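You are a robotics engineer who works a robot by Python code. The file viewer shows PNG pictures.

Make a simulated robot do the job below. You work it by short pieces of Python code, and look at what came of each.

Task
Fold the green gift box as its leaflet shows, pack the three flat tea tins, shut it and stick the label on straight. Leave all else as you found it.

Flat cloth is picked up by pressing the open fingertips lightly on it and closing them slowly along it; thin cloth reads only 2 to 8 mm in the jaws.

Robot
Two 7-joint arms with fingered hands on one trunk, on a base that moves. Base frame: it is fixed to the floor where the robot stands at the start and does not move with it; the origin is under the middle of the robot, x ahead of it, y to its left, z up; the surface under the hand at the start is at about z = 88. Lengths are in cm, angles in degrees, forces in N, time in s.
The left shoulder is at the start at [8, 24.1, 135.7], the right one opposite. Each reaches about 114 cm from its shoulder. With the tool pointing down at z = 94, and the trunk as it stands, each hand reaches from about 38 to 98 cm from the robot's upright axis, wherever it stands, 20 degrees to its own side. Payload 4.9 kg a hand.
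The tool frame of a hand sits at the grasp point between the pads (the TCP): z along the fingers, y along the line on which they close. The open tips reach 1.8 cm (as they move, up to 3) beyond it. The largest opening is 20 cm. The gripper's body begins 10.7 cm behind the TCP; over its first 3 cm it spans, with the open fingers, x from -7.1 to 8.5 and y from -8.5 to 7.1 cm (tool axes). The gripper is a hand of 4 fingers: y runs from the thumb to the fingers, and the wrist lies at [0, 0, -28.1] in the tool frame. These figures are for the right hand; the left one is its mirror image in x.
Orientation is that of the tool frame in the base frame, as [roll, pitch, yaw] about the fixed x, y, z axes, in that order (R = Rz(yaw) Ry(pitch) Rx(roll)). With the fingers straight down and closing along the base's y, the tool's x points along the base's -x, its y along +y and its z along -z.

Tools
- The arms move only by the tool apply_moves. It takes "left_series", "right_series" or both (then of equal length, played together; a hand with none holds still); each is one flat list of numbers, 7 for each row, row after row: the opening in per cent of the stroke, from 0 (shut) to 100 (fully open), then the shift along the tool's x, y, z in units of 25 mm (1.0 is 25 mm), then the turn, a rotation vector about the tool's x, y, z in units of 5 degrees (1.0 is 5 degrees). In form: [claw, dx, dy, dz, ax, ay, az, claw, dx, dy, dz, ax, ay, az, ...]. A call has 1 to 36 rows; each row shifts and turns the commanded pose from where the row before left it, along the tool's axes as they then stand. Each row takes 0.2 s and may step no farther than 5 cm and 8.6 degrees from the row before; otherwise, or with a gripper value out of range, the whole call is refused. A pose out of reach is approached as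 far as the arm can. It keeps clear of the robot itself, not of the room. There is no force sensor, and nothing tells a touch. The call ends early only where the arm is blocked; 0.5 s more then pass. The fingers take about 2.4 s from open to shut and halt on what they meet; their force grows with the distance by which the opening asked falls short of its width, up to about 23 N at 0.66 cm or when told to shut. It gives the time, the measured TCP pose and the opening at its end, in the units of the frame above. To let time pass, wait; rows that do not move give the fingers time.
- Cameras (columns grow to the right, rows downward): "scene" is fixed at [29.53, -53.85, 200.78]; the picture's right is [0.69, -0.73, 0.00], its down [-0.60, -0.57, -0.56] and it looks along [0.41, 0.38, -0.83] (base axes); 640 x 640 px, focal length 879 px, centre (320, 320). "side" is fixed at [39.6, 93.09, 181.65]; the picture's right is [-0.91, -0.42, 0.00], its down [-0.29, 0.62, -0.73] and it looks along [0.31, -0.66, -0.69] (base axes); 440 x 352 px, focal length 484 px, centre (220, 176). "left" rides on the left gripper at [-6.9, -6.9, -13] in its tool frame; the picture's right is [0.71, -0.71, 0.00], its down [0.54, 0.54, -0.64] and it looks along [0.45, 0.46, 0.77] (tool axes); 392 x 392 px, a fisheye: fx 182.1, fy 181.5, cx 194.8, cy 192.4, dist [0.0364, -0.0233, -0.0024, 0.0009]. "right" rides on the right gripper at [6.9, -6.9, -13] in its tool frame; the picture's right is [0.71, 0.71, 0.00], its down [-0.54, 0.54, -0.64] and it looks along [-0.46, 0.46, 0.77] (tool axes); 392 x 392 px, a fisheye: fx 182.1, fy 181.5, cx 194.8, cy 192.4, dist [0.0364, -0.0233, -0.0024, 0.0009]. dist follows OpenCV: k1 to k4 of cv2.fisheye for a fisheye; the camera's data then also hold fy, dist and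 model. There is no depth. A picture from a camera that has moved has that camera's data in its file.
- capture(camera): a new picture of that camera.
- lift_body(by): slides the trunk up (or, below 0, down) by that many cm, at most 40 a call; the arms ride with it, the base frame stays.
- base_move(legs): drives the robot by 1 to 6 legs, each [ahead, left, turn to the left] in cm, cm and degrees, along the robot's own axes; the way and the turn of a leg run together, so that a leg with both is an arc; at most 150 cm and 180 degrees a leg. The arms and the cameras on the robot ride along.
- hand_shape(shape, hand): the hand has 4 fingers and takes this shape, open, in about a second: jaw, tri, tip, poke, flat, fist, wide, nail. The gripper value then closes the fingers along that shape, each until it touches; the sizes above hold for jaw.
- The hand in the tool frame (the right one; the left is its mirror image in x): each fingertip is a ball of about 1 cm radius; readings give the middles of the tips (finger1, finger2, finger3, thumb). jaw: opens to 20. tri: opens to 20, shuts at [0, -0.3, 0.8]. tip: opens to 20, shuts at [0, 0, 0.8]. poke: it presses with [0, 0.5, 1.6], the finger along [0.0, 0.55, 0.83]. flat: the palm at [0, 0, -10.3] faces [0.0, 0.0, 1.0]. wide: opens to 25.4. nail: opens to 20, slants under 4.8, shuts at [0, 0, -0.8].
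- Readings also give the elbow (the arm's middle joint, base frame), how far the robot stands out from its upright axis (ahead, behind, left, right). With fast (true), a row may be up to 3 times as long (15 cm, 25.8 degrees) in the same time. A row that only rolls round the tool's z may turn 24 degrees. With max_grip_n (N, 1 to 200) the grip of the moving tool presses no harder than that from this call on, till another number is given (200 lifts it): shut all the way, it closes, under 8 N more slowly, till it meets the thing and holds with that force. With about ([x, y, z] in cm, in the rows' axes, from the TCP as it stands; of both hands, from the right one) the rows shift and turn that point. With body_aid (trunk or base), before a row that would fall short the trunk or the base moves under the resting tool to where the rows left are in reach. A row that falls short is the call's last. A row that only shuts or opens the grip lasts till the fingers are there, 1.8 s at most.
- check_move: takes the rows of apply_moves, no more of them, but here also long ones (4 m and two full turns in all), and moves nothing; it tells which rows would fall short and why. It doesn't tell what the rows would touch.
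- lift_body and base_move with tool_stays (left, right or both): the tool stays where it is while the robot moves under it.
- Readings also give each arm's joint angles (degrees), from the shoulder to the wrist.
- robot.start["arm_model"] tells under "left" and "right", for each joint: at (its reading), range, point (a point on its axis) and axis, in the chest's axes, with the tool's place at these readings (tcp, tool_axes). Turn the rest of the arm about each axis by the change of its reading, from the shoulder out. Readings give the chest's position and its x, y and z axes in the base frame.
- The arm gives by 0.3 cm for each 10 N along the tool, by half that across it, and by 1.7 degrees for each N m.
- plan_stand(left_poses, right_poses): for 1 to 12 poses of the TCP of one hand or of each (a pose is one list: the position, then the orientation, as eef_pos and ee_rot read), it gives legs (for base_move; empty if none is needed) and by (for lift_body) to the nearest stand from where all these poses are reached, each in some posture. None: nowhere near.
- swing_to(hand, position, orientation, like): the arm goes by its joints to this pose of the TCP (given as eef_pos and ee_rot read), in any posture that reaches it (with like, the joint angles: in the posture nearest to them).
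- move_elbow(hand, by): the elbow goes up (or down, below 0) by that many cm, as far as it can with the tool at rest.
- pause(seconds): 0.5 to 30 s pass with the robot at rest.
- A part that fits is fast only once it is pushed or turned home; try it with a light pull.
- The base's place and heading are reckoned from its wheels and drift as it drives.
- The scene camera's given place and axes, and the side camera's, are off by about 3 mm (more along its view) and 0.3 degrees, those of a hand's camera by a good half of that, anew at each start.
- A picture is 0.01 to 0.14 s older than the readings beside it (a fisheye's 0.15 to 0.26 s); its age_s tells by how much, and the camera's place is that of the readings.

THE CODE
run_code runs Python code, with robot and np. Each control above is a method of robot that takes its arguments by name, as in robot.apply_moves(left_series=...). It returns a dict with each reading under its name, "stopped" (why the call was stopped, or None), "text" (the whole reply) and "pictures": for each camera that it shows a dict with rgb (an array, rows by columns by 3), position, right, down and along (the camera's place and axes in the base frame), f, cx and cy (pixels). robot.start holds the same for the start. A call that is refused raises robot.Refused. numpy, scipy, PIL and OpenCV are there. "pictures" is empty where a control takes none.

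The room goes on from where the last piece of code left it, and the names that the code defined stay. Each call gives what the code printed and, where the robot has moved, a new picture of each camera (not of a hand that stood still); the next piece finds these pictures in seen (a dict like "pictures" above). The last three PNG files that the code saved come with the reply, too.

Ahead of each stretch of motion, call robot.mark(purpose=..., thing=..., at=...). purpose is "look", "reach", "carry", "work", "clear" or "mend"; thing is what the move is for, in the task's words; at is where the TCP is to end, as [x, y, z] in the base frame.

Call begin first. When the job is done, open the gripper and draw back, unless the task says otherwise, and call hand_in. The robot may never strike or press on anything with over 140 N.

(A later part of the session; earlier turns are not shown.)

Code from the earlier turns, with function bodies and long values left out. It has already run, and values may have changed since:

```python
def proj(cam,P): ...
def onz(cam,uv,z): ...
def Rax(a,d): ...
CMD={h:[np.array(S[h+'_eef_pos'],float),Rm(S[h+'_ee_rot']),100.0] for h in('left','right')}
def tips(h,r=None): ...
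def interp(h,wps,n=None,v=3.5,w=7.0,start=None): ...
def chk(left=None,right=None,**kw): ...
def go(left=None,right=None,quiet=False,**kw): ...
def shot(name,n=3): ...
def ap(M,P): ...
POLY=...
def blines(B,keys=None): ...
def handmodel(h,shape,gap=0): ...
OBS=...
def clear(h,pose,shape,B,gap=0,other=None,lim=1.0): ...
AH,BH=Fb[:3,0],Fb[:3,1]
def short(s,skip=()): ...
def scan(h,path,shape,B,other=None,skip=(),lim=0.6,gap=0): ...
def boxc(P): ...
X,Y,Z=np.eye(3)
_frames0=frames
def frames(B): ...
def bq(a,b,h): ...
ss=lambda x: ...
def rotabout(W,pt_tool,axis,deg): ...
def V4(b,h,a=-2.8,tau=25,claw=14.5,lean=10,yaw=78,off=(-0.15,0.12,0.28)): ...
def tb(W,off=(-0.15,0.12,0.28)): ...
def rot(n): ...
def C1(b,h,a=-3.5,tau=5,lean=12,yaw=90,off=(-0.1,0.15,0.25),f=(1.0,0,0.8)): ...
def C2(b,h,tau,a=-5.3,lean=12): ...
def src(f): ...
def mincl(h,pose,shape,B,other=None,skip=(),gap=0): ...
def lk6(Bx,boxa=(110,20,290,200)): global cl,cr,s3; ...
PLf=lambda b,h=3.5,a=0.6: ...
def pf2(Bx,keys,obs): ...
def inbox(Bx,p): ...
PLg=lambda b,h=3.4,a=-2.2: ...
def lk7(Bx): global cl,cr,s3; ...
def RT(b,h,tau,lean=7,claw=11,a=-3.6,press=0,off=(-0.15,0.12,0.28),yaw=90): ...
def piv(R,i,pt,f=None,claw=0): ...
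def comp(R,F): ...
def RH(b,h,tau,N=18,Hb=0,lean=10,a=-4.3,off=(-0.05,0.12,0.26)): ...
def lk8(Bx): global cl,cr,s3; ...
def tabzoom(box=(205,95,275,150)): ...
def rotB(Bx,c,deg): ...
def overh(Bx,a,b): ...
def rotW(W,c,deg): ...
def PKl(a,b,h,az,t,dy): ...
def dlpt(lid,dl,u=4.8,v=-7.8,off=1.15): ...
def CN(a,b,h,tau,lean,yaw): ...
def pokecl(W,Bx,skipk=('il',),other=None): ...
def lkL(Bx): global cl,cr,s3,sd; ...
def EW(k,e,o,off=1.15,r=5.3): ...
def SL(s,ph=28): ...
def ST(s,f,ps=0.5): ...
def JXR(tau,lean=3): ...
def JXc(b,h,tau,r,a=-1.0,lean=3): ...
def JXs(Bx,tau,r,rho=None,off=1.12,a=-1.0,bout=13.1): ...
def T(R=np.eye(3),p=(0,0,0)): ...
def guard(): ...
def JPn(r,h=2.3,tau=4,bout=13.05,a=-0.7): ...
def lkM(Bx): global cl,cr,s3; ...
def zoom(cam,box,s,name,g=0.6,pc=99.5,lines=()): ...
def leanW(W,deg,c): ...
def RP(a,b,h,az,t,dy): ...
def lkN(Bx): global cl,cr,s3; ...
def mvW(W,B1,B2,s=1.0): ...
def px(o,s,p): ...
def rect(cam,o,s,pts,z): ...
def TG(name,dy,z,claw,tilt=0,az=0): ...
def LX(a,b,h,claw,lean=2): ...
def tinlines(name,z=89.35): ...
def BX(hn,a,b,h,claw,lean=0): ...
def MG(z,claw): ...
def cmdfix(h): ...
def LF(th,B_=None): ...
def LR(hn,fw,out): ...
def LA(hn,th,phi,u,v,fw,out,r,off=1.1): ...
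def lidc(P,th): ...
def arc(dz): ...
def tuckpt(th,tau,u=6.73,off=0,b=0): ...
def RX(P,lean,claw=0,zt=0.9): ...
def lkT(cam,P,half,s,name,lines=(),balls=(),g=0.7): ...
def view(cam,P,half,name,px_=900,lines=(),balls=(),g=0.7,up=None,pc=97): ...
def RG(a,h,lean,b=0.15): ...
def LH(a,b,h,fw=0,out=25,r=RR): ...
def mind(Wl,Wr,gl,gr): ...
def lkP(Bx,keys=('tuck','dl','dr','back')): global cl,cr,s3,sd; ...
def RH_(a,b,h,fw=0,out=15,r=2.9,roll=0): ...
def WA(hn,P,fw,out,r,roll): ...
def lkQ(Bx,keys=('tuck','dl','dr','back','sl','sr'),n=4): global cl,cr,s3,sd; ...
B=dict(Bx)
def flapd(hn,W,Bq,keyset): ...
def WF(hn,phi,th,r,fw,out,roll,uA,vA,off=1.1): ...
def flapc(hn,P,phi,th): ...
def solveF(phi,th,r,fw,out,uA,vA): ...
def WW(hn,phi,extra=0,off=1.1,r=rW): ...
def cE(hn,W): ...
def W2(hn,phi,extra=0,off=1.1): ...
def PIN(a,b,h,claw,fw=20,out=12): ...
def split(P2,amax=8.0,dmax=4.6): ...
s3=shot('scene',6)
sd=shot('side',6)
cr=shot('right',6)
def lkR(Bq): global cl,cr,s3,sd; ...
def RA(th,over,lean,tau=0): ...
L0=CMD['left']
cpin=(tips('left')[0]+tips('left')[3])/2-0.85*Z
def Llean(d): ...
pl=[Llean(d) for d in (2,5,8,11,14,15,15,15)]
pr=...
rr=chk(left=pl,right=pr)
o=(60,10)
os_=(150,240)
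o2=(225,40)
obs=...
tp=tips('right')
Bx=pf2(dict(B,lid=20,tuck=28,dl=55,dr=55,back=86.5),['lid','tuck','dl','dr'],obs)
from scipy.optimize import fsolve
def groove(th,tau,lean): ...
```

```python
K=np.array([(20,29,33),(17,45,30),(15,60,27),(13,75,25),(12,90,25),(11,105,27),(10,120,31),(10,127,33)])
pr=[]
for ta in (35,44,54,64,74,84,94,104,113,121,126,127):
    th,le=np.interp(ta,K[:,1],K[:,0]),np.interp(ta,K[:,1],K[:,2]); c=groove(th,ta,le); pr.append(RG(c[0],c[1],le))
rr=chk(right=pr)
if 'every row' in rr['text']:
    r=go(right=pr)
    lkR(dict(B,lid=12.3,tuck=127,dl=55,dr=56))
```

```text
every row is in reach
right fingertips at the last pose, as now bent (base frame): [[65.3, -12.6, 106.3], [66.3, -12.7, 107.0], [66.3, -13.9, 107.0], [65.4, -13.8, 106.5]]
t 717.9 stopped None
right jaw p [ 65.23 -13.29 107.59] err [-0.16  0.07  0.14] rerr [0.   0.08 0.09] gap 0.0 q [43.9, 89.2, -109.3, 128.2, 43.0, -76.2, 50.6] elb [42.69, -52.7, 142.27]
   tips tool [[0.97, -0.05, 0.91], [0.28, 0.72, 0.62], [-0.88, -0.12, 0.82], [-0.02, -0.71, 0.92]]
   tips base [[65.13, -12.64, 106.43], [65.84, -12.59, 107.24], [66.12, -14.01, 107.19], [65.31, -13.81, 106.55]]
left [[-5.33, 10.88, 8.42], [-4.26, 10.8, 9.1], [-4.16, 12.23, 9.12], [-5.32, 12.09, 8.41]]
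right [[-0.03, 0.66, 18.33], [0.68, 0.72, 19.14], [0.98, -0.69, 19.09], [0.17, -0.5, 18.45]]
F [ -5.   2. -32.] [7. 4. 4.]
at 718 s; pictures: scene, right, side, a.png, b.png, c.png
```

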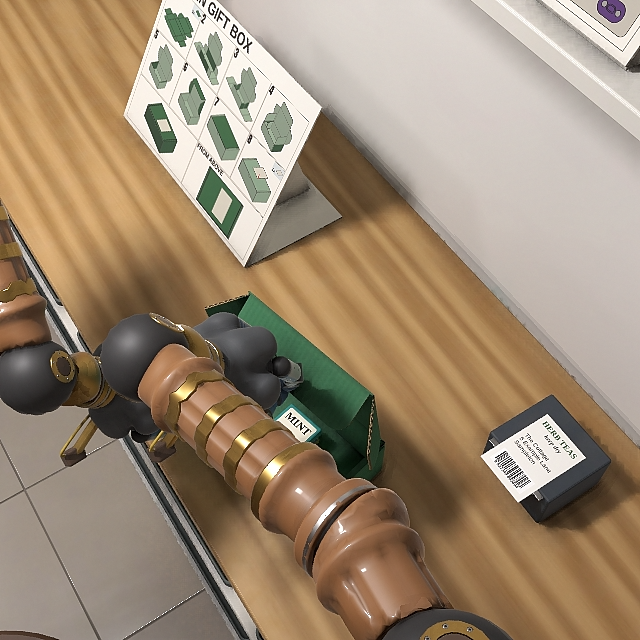

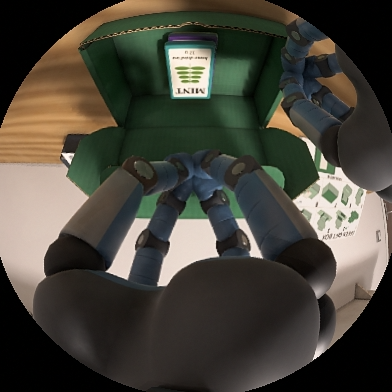

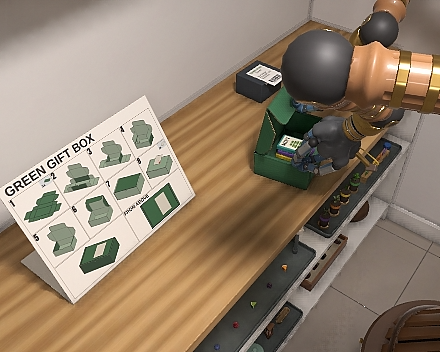

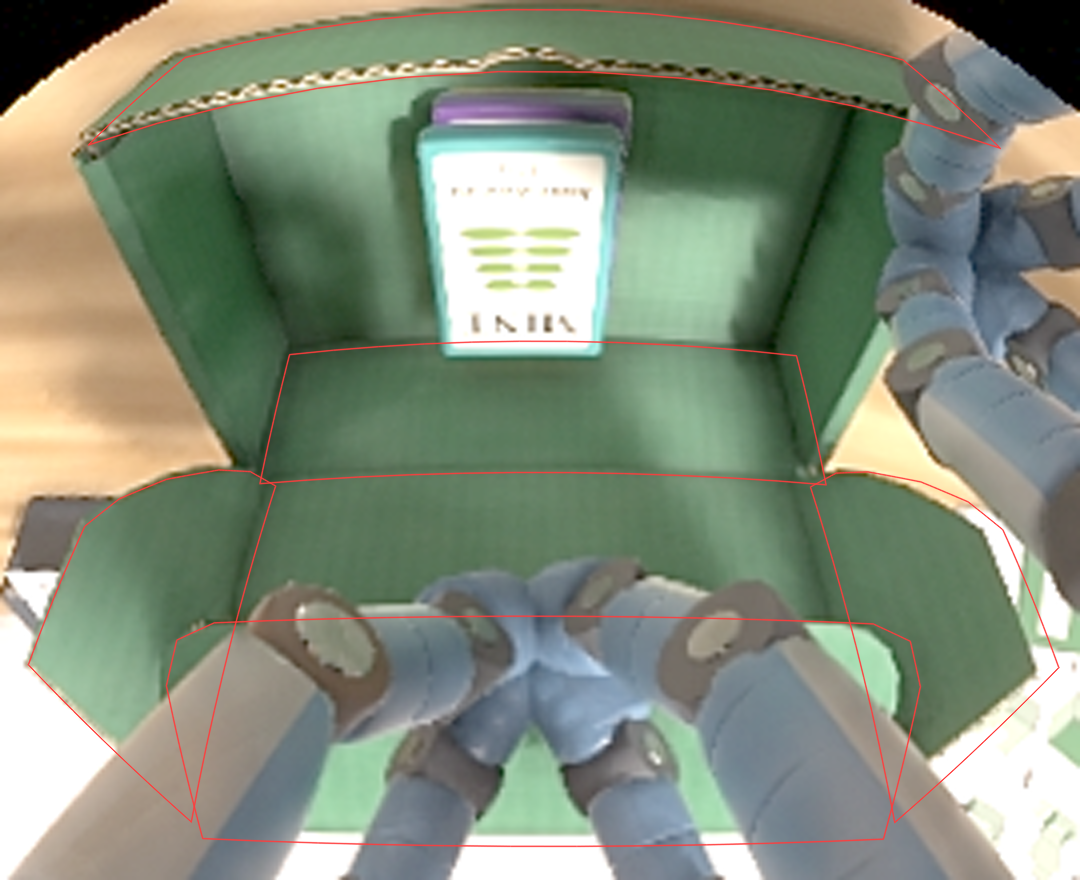

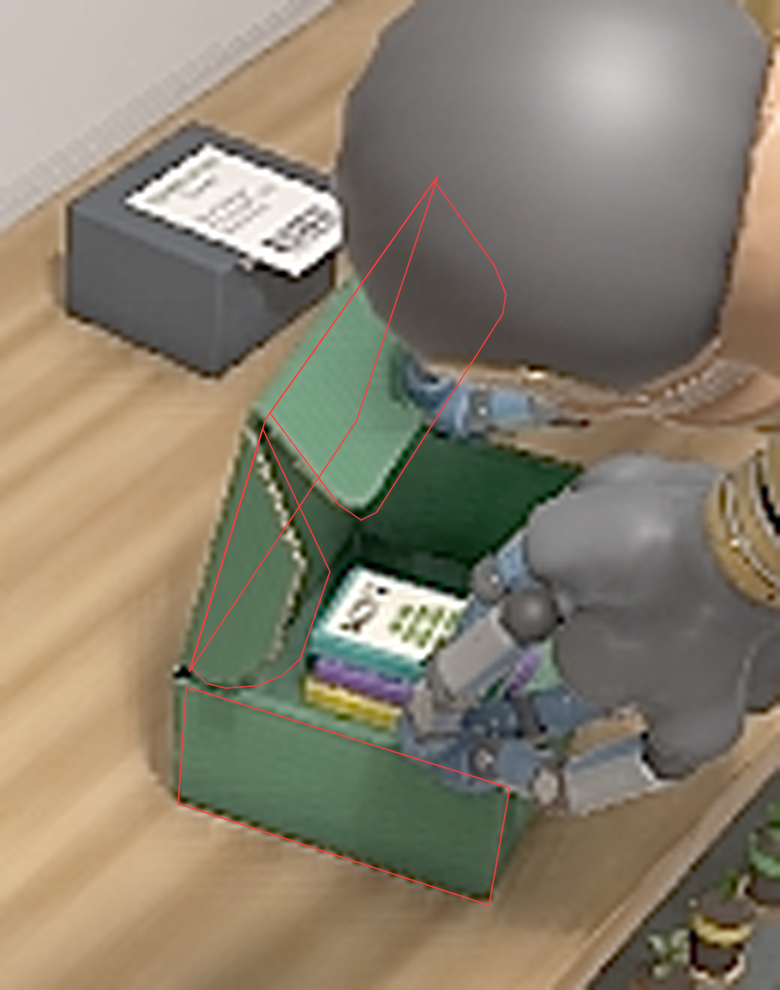

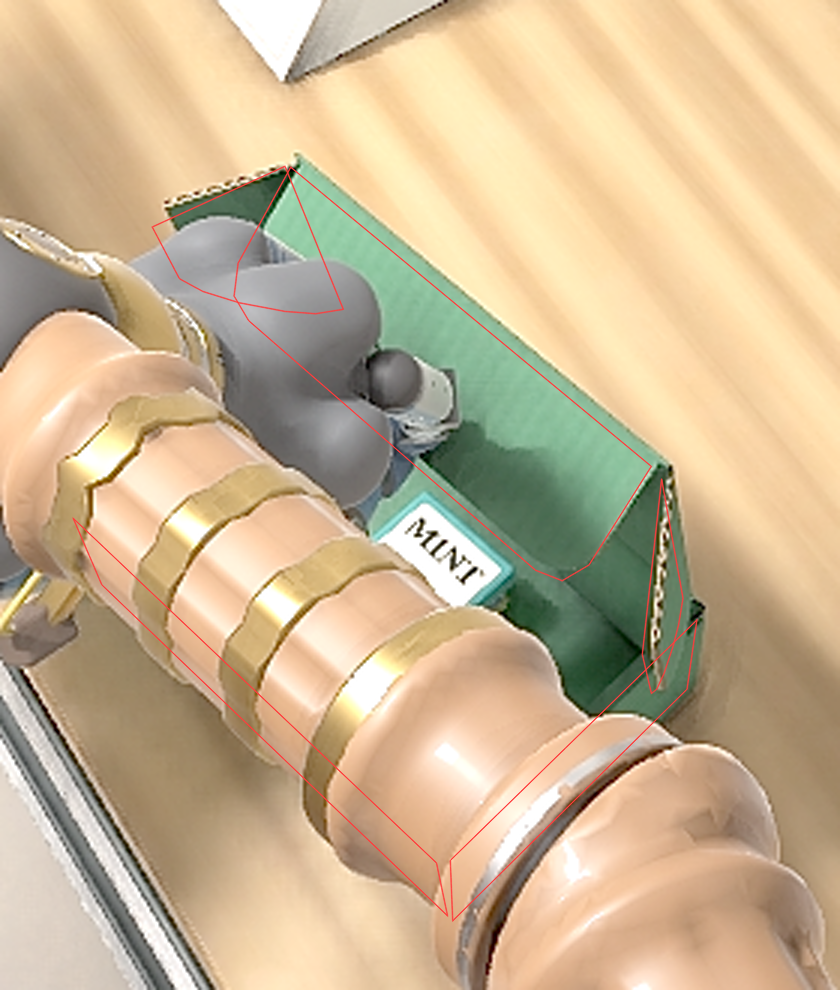

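```python
Bq=dict(B,dl=55,dr=56,tuck=125,lid=10.3)
lkR(Bq)
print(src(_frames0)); print(POLY); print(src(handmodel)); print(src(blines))
```

```text
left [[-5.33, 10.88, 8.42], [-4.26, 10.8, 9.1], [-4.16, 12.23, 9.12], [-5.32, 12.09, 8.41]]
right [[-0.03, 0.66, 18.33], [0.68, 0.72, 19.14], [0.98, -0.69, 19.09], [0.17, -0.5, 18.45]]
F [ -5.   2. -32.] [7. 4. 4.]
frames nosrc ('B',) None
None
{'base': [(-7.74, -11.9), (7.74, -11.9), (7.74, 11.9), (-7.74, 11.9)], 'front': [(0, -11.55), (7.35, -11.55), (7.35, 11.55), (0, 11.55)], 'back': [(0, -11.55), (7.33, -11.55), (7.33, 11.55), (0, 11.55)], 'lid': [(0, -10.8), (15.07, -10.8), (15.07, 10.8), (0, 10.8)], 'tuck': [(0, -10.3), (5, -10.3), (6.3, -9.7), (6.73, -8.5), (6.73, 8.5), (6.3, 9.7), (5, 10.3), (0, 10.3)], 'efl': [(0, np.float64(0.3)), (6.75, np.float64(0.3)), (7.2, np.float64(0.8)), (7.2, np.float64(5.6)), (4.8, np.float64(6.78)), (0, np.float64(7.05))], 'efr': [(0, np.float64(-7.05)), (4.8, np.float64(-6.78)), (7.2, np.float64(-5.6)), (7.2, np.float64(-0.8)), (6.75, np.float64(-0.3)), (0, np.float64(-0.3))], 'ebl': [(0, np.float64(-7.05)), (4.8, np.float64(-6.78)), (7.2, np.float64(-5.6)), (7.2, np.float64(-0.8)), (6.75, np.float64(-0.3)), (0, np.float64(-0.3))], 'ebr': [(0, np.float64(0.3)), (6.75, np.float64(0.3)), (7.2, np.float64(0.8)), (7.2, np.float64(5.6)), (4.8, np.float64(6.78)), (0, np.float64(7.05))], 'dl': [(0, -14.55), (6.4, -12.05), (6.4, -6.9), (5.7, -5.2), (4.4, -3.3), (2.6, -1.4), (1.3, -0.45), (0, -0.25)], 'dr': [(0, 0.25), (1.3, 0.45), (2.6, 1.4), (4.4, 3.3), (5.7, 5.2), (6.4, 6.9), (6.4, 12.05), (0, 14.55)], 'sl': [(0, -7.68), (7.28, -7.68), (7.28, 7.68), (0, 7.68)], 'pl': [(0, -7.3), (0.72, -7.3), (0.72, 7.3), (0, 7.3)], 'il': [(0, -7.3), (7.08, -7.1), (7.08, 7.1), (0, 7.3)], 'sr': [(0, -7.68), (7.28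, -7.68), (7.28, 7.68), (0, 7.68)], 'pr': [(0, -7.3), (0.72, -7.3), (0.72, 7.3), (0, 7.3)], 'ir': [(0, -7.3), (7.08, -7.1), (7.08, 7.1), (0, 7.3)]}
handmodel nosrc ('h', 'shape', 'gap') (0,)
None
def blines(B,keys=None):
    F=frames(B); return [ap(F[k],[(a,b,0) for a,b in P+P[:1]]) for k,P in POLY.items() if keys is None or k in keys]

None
at 718 s; pictures: a.png, b.png, c.png
```

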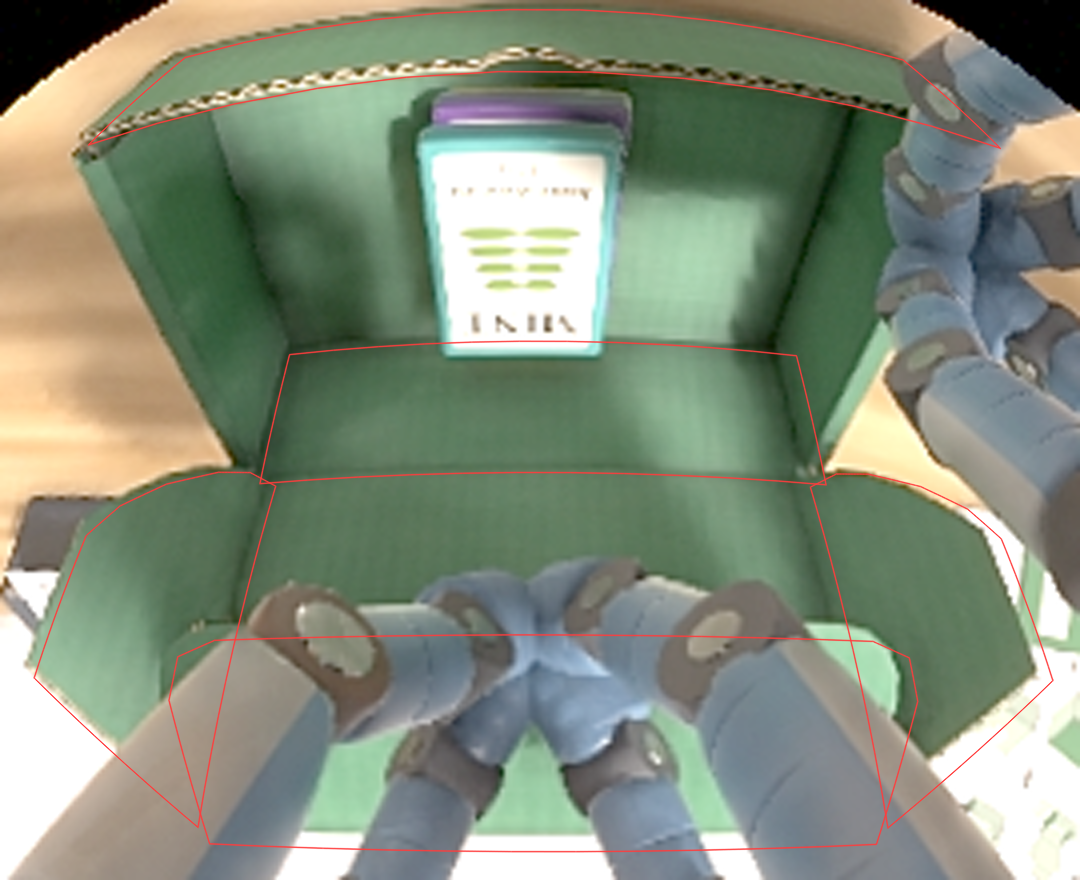

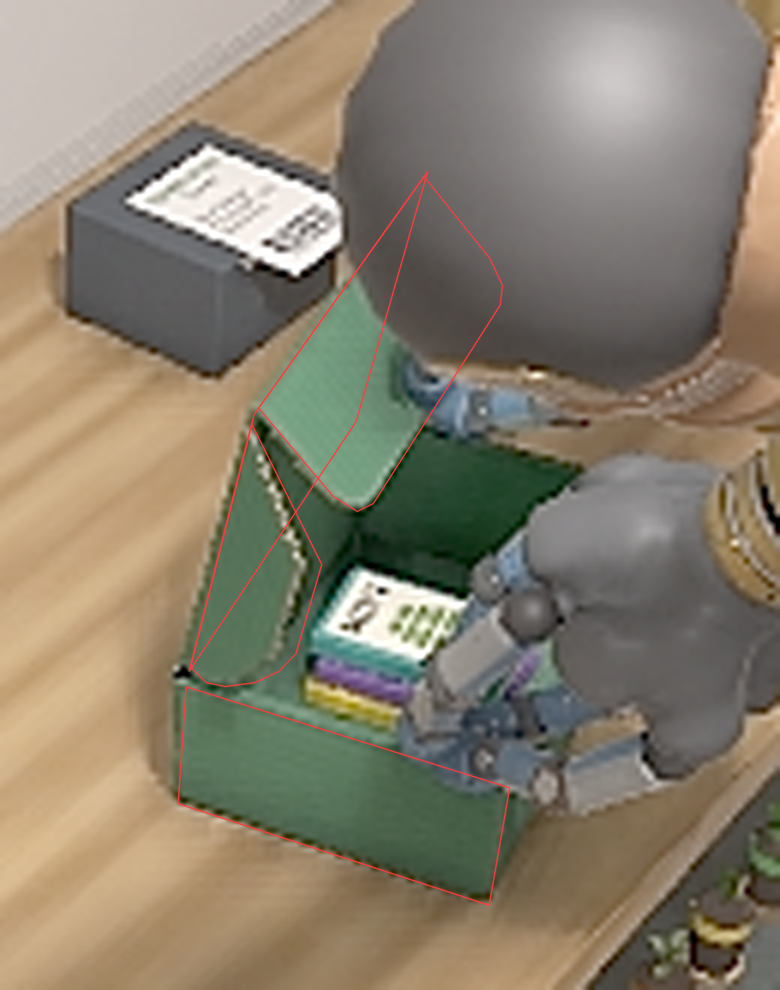

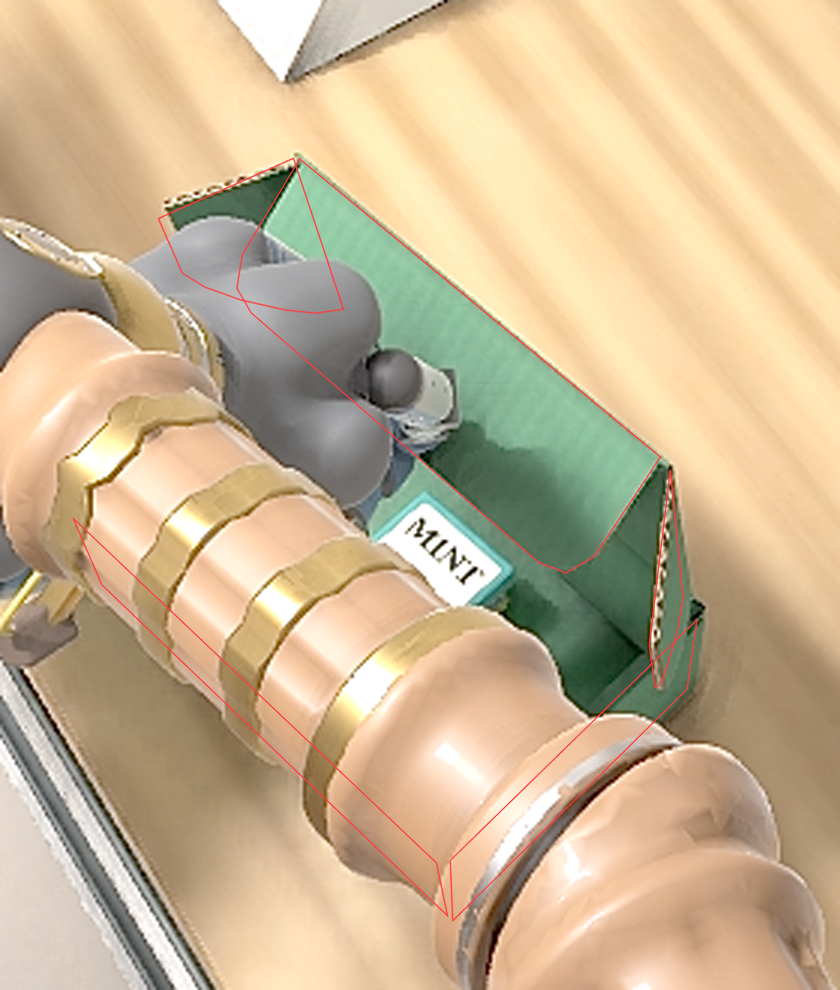

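```python
print(lidc(np.mean(tips('right'),0),8))
pr=[]
wps=[]
for tau,lean,cl_ in [(108,33,8),(88,30,12),(68,26,14),(48,20,16)]:
    P=tuckpt(7,tau,5.4,1.9)
    wps.append(RX(P,lean,cl_)); print(tau,boxc(P).round(1))
pr=interp('right',wps,v=2.0)
print(len(pr))
for p in pr: print(boxc(p[0]).round(1),round(p[2]))
chk(right=pr)
print(scan('right',pr[-1:],'jaw',dict(B,dl=55,dr=56,tuck=62),gap=None,lim=1.0))
```

```text
[12.36  5.86  0.05]
108 [ 0.4 -0.  21.7]
88 [ 0.6  0.  23.7]
68 [ 1.4  0.  25.5]
48 [ 2.8  0.  26.9]
7
[ 0.1 -0.  20.1] 2
[-0.  -0.  21.7] 6
[-0.  -0.  23.2] 9
[ 0.2  0.  24.7] 12
[ 0.9  0.  26.1] 14
[ 1.9  0.  27.3] 15
[ 2.5  0.  27.8] 16
every row is in reach
right fingertips at the last pose, as now bent (base frame): [[67.3, -12.6, 114.8], [68.1, -12.6, 115.3], [68.4, -14.0, 115.3], [67.4, -13.9, 114.8]]
0 [ 67.6 -13.3 115.9] f1_tip/tuck:0.3 th_tip/tuck:0.3
True
at 718 s; pictures: scene, side
```

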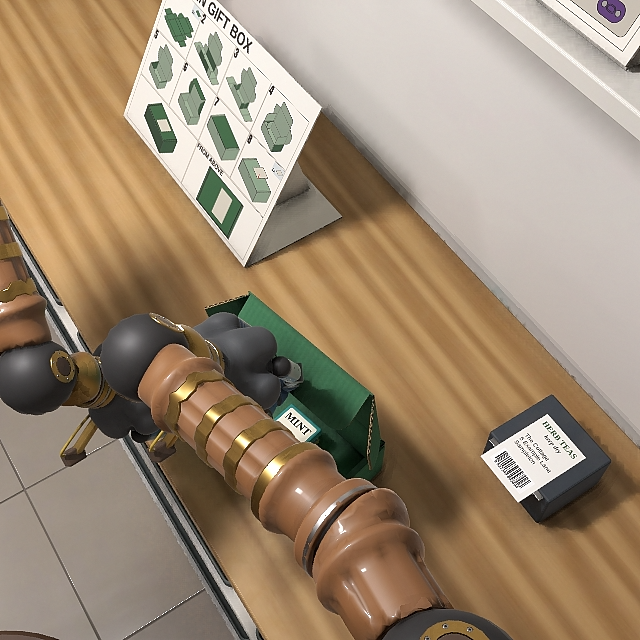

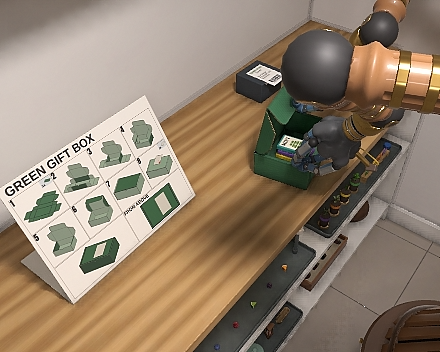

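```python
wps=[]
for tau,lean,cl_,b in [(108,33,8,0),(88,30,12,0),(68,25,18,-0.5),(48,18,28,-2.0)]:
    P=tuckpt(7,tau,5.4,1.9+(1.2 if tau<50 else 0),b)
    wps.append(RX(P,lean,cl_))
pr=interp('right',wps,v=2.0)
r=chk(right=pr)
if 'every row' in r['text']:
    robot.mark(purpose='clear',thing='front tuck of the lid',at=pr[-1][0].round(1).tolist())
    go(right=pr)
    Bq=dict(B,dl=55,dr=56,tuck=62,lid=8)
    lkR(Bq)
```

```text
every row is in reach
right fingertips at the last pose, as now bent (base frame): [[67.9, -14.6, 115.8], [68.8, -14.7, 116.3], [69.0, -16.0, 116.2], [68.0, -15.9, 115.8]]
t 720.0 stopped None
right jaw p [ 68.25 -15.39 116.82] err [-0.08 -0.03 -0.06] rerr [ 0.12 -0.1   0.17] gap 5.5 q [45.0, 96.9, -96.4, 117.3, 75.4, -76.1, 31.1] elb [42.57, -52.72, 149.79]
   tips tool [[3.77, -0.05, 0.74], [-0.05, 3.67, 0.78], [-3.73, 0.03, 0.78], [0.05, -3.7, 0.78]]
   tips base [[65.95, -12.72, 115.28], [71.03, -12.87, 116.9], [70.98, -18.05, 116.9], [65.93, -17.93, 115.25]]
left [[-5.32, 10.87, 8.42], [-4.25, 10.79, 9.1], [-4.15, 12.22, 9.12], [-5.31, 12.08, 8.41]]
right [[0.79, 0.59, 27.18], [5.87, 0.53, 28.8], [5.91, -4.64, 28.8], [0.87, -4.62, 27.15]]
F [ -6.   3. -32.] [ 5. 11.  9.]
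at 720 s; pictures: scene, right, side, a.png, b.png, c.png
```

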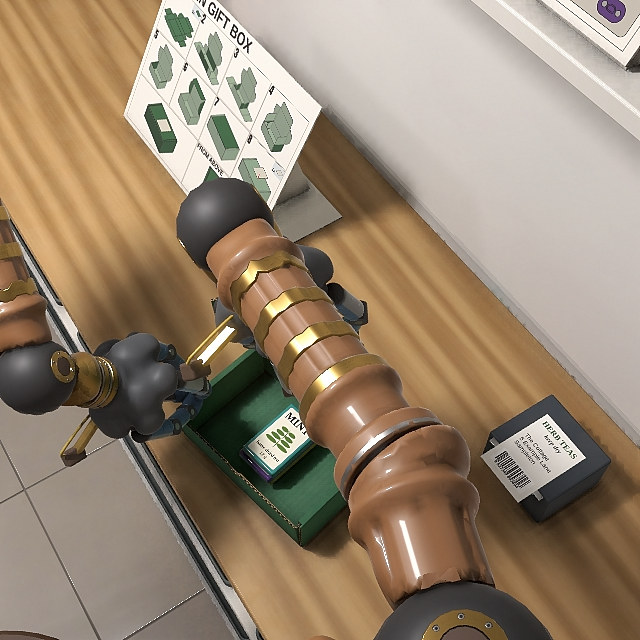

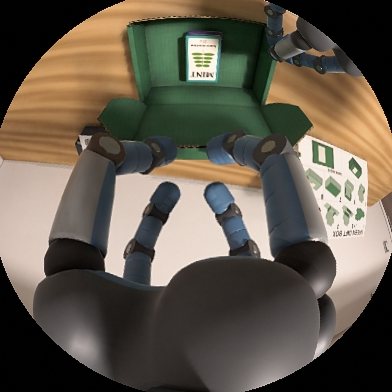

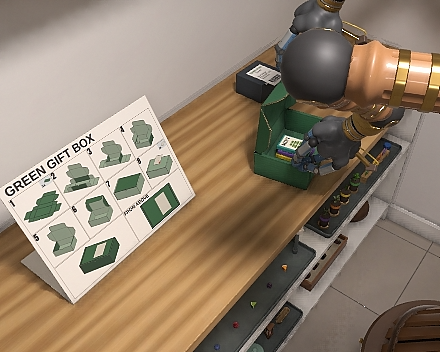

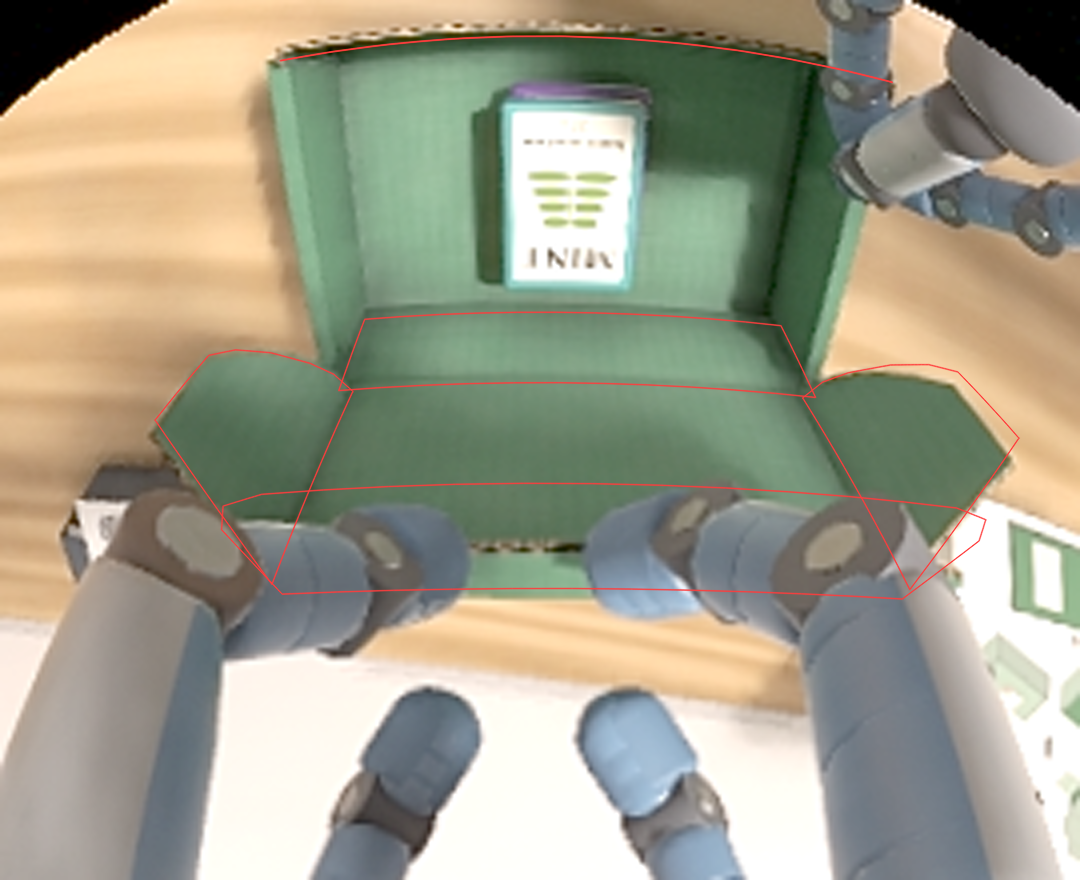

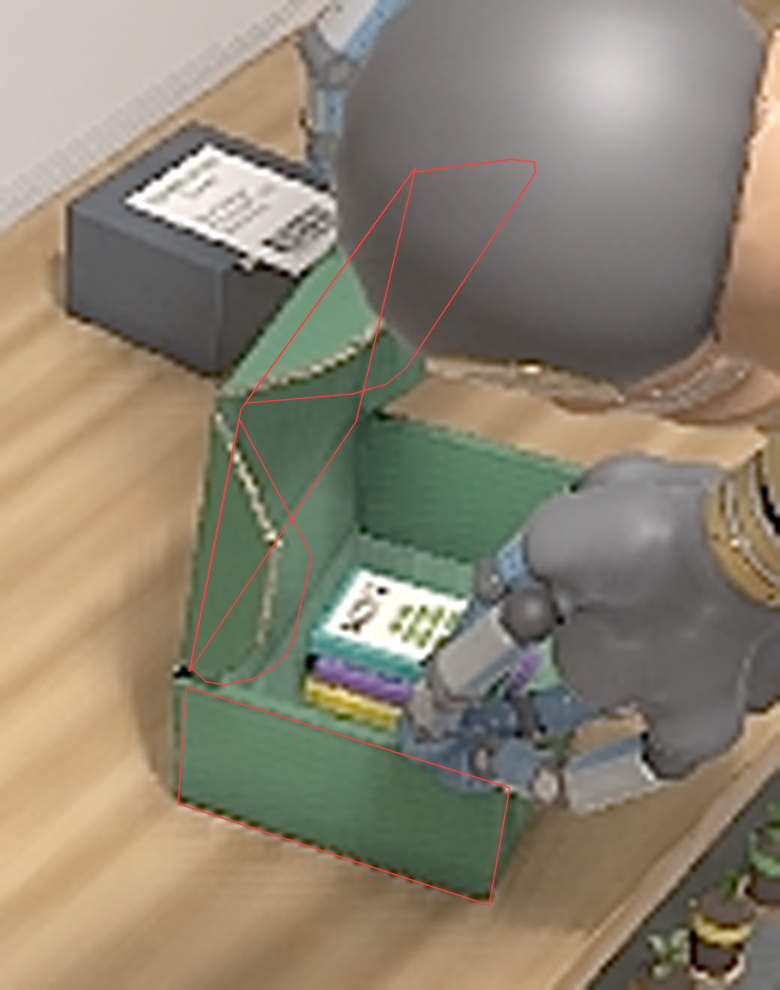

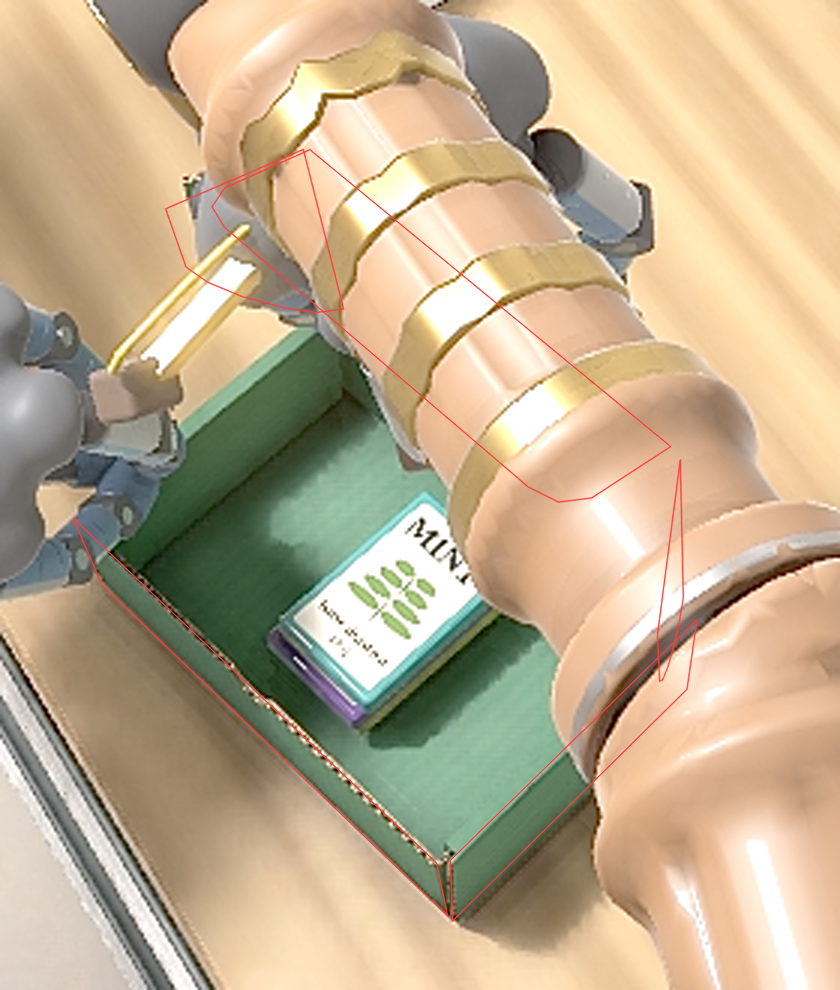

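```python
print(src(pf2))
try:
    Bf=pf2(dict(B,dl=55,dr=56,tuck=55,lid=3),['lid','tuck','dl','dr'],[(sd,'lid',(15.07,10.8),1,(261.7,106.0))])
except Exception as e: print(e)
for lid,tk in [(2.5,55),(3,58),(2,52)]:
    Bq=dict(B,dl=55,dr=56,tuck=tk,lid=lid); F=frames(Bq)
    print(lid,tk,'lid TL sd',np.round(proj(sd,ap(F['lid'],[15.07,10.8,0])),1),'tuck sd',np.round(proj(sd,ap(F['tuck'],[6.73,8.5,0])),1),'tuck cr',np.round(proj(cr,ap(F['tuck'],[6.73,-1,0])),1),'lid cr',np.round(proj(cr,ap(F['lid'],[15.07,-1,0])),1))
# tins
for nm,p,h in [('mint FL',(150+283/3,240+628/3),4.2),('mint FR',(150+368/3,240+700/3),4.2),('mint BL',(150+425/3,240+492/3),4.2),('purple FR',(150+357/3,240+724/3),2.8),('purple FL',(150+268/3,240+640/3),2.8)]:
    print(nm,boxc(onz(s3,p,88.1+h)).round(2))
```

```text
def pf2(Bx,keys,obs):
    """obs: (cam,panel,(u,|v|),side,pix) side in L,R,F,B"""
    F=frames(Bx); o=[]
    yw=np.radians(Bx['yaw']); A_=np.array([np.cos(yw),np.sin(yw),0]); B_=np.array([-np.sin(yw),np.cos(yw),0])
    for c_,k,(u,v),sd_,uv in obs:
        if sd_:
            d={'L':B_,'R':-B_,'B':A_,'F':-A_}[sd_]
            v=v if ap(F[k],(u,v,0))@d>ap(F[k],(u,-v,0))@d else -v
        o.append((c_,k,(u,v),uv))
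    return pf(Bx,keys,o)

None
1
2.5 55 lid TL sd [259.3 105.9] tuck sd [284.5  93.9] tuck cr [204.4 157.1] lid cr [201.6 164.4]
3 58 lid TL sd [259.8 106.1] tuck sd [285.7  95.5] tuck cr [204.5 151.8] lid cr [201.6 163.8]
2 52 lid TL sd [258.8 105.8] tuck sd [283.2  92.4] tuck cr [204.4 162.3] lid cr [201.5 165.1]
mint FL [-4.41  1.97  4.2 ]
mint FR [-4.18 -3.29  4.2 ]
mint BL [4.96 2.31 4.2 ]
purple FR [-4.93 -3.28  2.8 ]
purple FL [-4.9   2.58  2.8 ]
at 720 s; pictures: none, as the robot has not moved
```

```python
B.update(lid=5,tuck=55,dl=55,dr=56)
def Bth(th,phi=None,tau=55,**k):
    d=dict(B,lid=th+90-B['back'],tuck=tau)
    if phi is not None: d.update(dl=phi,dr=phi)
    d.update(k); return d
RR=6.2
for hn in ('left','right'):
  print(hn)
  for th,phi,u,v,fw in [(2.7,46,4.8,10.8,-12),(2.7,55,4.8,10.8,-12),(2.7,75,4.8,10.8,-12),(2.7,90,4.8,10.8,-12),(4,97,4.8,10.8,-10),(15,97,4.8,10.8,-2),(25,97,4.8,10.8,6),(35,97,4.8,10.8,14),(45,97,4.8,10.8,21),(55,97,4.8,10.8,28)]:
    P=LA(hn,th,phi,u,v,fw,10,RR)
    T4=[P[0]+P[1]@np.array(q) for q in ([-(1 if hn=='left' else -1)*RR,0,.8],[0,RR,.8])]
    print(th,phi,boxc(P[0]).round(1),'f1',lidc(T4[0],th),'f2',lidc(T4[1],th),short(clear(hn,P,'jaw',Bth(th,max(phi,55)),gap=P[2]*.2,lim=0.7),()))
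```

```text
left
2.7 46 [11.  15.1 17.5] f1 [10.8   2.69 14.93] f2 [10.27 -3.58  8.82] f1_tip/dl:0.7
2.7 55 [10.4 14.6 17.4] f1 [10.8   3.3  14.45] f2 [10.27 -2.97  8.35] f1/dl:0.6 f1_tip/dl:-0.0
2.7 75 [ 9.3 13.2 17.4] f1 [10.8   4.35 13.1 ] f2 [10.27 -1.92  7.  ] f1/dl:0.4 f1_tip/dl:-0.0
2.7 90 [ 8.9 12.  17.4] f1 [10.8  4.8 11.9] f2 [10.27 -1.47  5.79] f2_tip/lid:0.3 f1/dl:0.3 f1_tip/dl:-0.0
4 97 [ 8.6 11.4 17.5] f1 [10.8   4.9  11.31] f2 [10.34 -1.38  5.2 ] f2/lid:0.7 f2_tip/lid:0.2 f1/dl:0.2 f1_tip/dl:-0.1
15 97 [ 6.7 11.4 17.1] f1 [10.8   4.9  11.31] f2 [10.02 -1.35  5.2 ] f2_tip/lid:0.2 f1/dl:0.2 f1_tip/dl:-0.1
25 97 [ 5.1 11.4 16.5] f1 [10.8   4.9  11.31] f2 [ 9.8  -1.31  5.2 ] f2_tip/lid:0.2 f1/dl:0.1 f1_tip/dl:-0.1
35 97 [ 3.6 11.4 15.6] f1 [10.8   4.9  11.31] f2 [ 9.58 -1.28  5.2 ] f2_tip/lid:0.1 f1/dl:0.1 f1_tip/dl:-0.1
45 97 [ 2.4 11.4 14.5] f1 [10.8   4.9  11.31] f2 [ 9.26 -1.2   5.2 ] f2_tip/lid:0.1 f1/dl:0.1 f1_tip/dl:-0.1
55 97 [ 1.4 11.4 13.1] f1 [10.8   4.9  11.31] f2 [ 8.94 -1.11  5.2 ] f2_tip/lid:-0.0 f1/dl:0.1 f1_tip/dl:-0.1
right
2.7 46 [ 11.  -15.1  17.5] f1 [ 10.8    2.69 -14.93] f2 [10.27 -3.58 -8.82] f1_tip/dr:0.7
2.7 55 [ 10.4 -14.6  17.4] f1 [ 10.8    3.3  -14.45] f2 [10.27 -2.97 -8.35] f1/dr:0.6 f1_tip/dr:-0.0
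2.7 75 [  9.3 -13.2  17.4] f1 [ 10.8    4.35 -13.1 ] f2 [10.27 -1.92 -7.  ] f1/dr:0.4 f1_tip/dr:-0.0
2.7 90 [  8.9 -12.   17.4] f1 [ 10.8   4.8 -11.9] f2 [10.27 -1.47 -5.79] f2_tip/lid:0.3 f1/dr:0.3 f1_tip/dr:-0.0
4 97 [  8.6 -11.4  17.5] f1 [ 10.8    4.9  -11.31] f2 [10.34 -1.38 -5.2 ] f2/lid:0.7 f2_tip/lid:0.2 f1/dr:0.2 f1_tip/dr:-0.1
15 97 [  6.7 -11.4  17.1] f1 [ 10.8    4.9  -11.31] f2 [10.02 -1.35 -5.2 ] f2_tip/lid:0.2 f1/dr:0.2 f1_tip/dr:-0.1
25 97 [  5.1 -11.4  16.5] f1 [ 10.8    4.9  -11.31] f2 [ 9.8  -1.31 -5.2 ] f2_tip/lid:0.2 f1/dr:0.1 f1_tip/dr:-0.1
35 97 [  3.6 -11.4  15.6] f1 [ 10.8    4.9  -11.31] f2 [ 9.58 -1.28 -5.2 ] f2_tip/lid:0.1 f1/dr:0.1 f1_tip/dr:-0.1
45 97 [  2.4 -11.4  14.5] f1 [ 10.8    4.9  -11.31] f2 [ 9.26 -1.2  -5.2 ] f2_tip/lid:0.1 f1/dr:0.1 f1_tip/dr:-0.1
55 97 [  1.4 -11.4  13.1] f1 [ 10.8    4.9  -11.31] f2 [ 8.94 -1.11 -5.2 ] f2_tip/lid:-0.0 f1/dr:0.1 f1_tip/dr:-0.1
at 720 s; pictures: none, as the robot has not moved
```

```python
print(list(OBS))
TH0=2.7
def shf(P,a=0,b=0,h=0,cl=None): return [P[0]+a*AH+b*BH+h*Z,P[1],P[2] if cl is None else cl]
PL=LA('left',TH0,44,4.8,11.5,-12,10,RR); PR=LA('right',TH0,44,4.8,11.5,-12,10,RR)
c0=CMD['left']
# left: ease the grip, lift off, swing out and back
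L0=[[c0[0]+0.5*Z,c0[1],8],[c0[0]+1.2*Z,c0[1],10]]
from scipy.spatial.transform import Rotation as Rot, Slerp
def mid(Ra,Rb,s): return Slerp([0,1],Rot.from_matrix([Ra,Rb]))(s).as_matrix()
wl=[[bq(-4.5,13.5,15.5),mid(c0[1],PL[1],0.2),20],[bq(1.5,18,24.5),mid(c0[1],PL[1],0.6),40],shf(PL,-1,2.5,6.5),PL]
pl=L0+interp('left',wl,start=L0[-1],v=3.0)
c1=CMD['right']
wr=[[bq(6.5,-9,29.5),mid(c1[1],PR[1],0.5),45],shf(PR,0,-0.5,7.5),PR]
pr=interp('right',wr,n=len(pl))
print(len(pl))
Bq=Bth(TH0)
print('L');scan('left',pl[3:],'jaw',Bq,gap=None,lim=1.0)
print('R');scan('right',pr,'jaw',Bq,gap=None,lim=1.0)
print([round(float(mind(a,b,a[2]*.2,b[2]*.2)),1) if np.isscalar(mind(a,b,a[2]*.2,b[2]*.2)) else mind(a,b,a[2]*.2,b[2]*.2) for a,b in zip(pl,pr)])
S=split({'left':pl,'right':pr}); print(len(S['left']))
r=chk(left=S['left'],right=S['right'])
```

```text
['table', 'dispenser', 'leaflet', 'wall']
17
L
13 [ 76.5   1.7 106.3] f1_tip/dl:0.8
R
0 [ 68.5 -15.9 117. ] f1_tip/tuck:0.4 th_tip/tuck:0.3
1 [ 69.  -17.1 117.3] f1_tip/tuck:0.7 th_tip/tuck:0.5
2 [ 69.5 -18.2 117.4] f1_tip/tuck:0.9 th_tip/tuck:0.7
16 [ 76.  -28.6 106.3] f1_tip/dr:0.9
[(np.float64(10.2), 'body', 'f1'), (np.float64(10.9), 'body', 'f1'), (np.float64(11.5), 'body', 'f1'), (np.float64(12.0), 'body', 'f1'), (np.float64(13.2), 'body', 'f1'), (np.float64(14.7), 'f2', 'f1_tip'), (np.float64(16.1), 'f2', 'f2_tip'), (np.float64(17.0), 'f2', 'f2_tip'), (np.float64(17.6), 'f2', 'f2'), (np.float64(18.0), 'f2', 'f2'), (np.float64(18.0), 'f2', 'f2'), (np.float64(17.7), 'f2', 'f2'), (np.float64(17.2), 'f2', 'f2'), (np.float64(16.7), 'f2', 'f2'), (np.float64(15.9), 'f2', 'f2'), (np.float64(14.6), 'f2', 'f2'), (np.float64(13.8), 'f2', 'f2')]
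17
every row is in reach
left fingertips at the last pose, as now bent (base frame): [[75.5, 1.4, 105.8], [76.4, 0.5, 105.7], [77.4, 1.4, 105.3], [76.4, 2.3, 105.5]]
right fingertips at the last pose, as now bent (base frame): [[72.1, -28.4, 106.3], [76.0, -24.9, 106.1], [79.4, -28.6, 104.7], [75.6, -32.1, 104.8]]
at 720 s; pictures: scene, side
```

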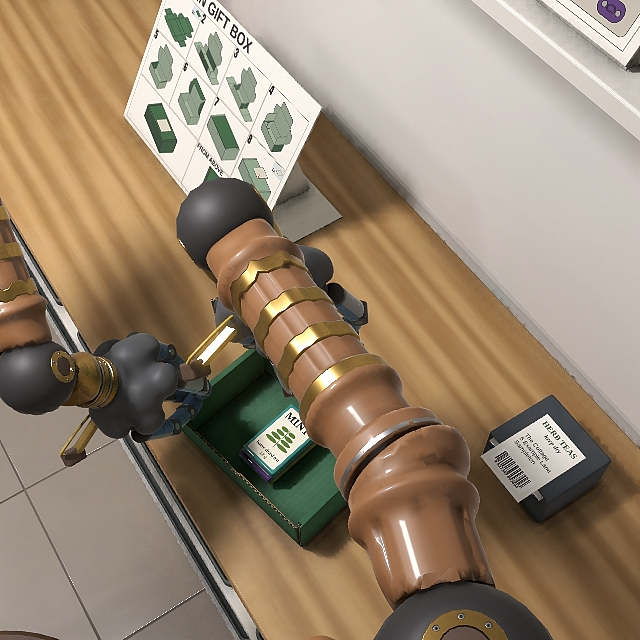

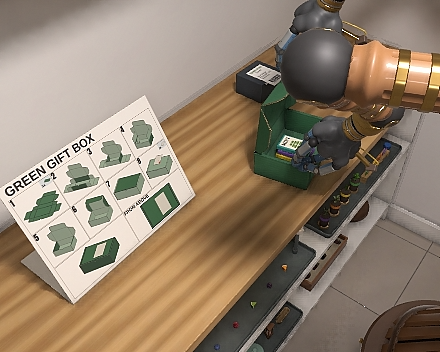

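```python
UL=shf(PL,-1,2.5,7.0); UR=shf(PR,0,-0.5,7.5)
wl=[[bq(-4.5,13.5,15.5),mid(c0[1],PL[1],0.2),20],[bq(1.5,18,24.5),mid(c0[1],PL[1],0.6),40],UL]
pl=L0+interp('left',wl,start=L0[-1],v=3.0)
wr=[[bq(6.5,-9,30),mid(c1[1],PR[1],0.5),45],UR]
pr=interp('right',wr,n=len(pl))
scan('left',pl[3:],'jaw',Bq,gap=None,lim=1.0); scan('right',pr[3:],'jaw',Bq,gap=None,lim=1.0)
S=split({'left':pl,'right':pr}); print(len(S['left']))
r=chk(left=S['left'],right=S['right'])
if 'every row' in r['text']:
    robot.mark(purpose='reach',thing='dust flaps and lid',at=PR[0].round(1).tolist())
    go(left=S['left'],right=S['right'])
    s3=shot('scene',4); sd=shot('side',4); cr=shot('right',4); cl=shot('left',4)
    ks=('tuck','dl','dr','lid','front','sl','sr')
    zoom(s3,(150,240,430,570),3,'c.png',lines=blines(Bq,ks),pc=92); zoom(sd,(225,40,355,205),6,'b.png',lines=blines(Bq,ks))
    zoom(cr,(0,0,392,392),2.5,'a.png',lines=blines(Bq,ks),pc=92)
```

```text
14
every row is in reach
left fingertips at the last pose, as now bent (base frame): [[74.5, 4.0, 112.8], [75.4, 3.1, 112.6], [76.3, 4.0, 112.3], [75.3, 4.9, 112.4]]
right fingertips at the last pose, as now bent (base frame): [[72.1, -28.9, 113.8], [76.0, -25.4, 113.6], [79.4, -29.1, 112.2], [75.6, -32.6, 112.3]]
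t 723.5 stopped None
left jaw p [ 75.56   4.35 113.25] err [-0.02  0.17 -0.03] rerr [-0.3  -0.39 -0.14] gap 10.28 q [22.2, 96.8, -105.1, 73.2, 116.6, -77.9, -44.6] elb [50.72, 37.28, 148.64]
   tips tool [[-6.12, 0.09, 0.79], [-0.04, 6.12, 0.74], [6.04, 0.04, 0.79], [0.03, -6.14, 0.72]]
   tips base [[69.41, 4.25, 113.73], [75.47, -1.8, 113.62], [81.32, 4.05, 111.28], [75.35, 10.27, 111.47]]
right jaw p [ 75.84 -29.2  113.77] err [-0.16 -0.05 -0.01] rerr [ 0.   0.2 -0.1] gap 10.27 q [43.3, 89.1, -93.1, 74.4, 104.7, -91.3, -57.0] elb [43.46, -51.98, 143.72]
   tips tool [[6.06, 0.02, 0.85], [0.1, 6.11, 0.74], [-6.12, 0.02, 0.81], [0.0, -6.13, 0.81]]
   tips base [[69.75, -28.92, 114.24], [75.93, -23.05, 114.12], [81.66, -29.15, 111.7], [75.33, -35.09, 111.95]]
at 724 s; pictures: scene, right, left, side, c.png, b.png, a.png
```

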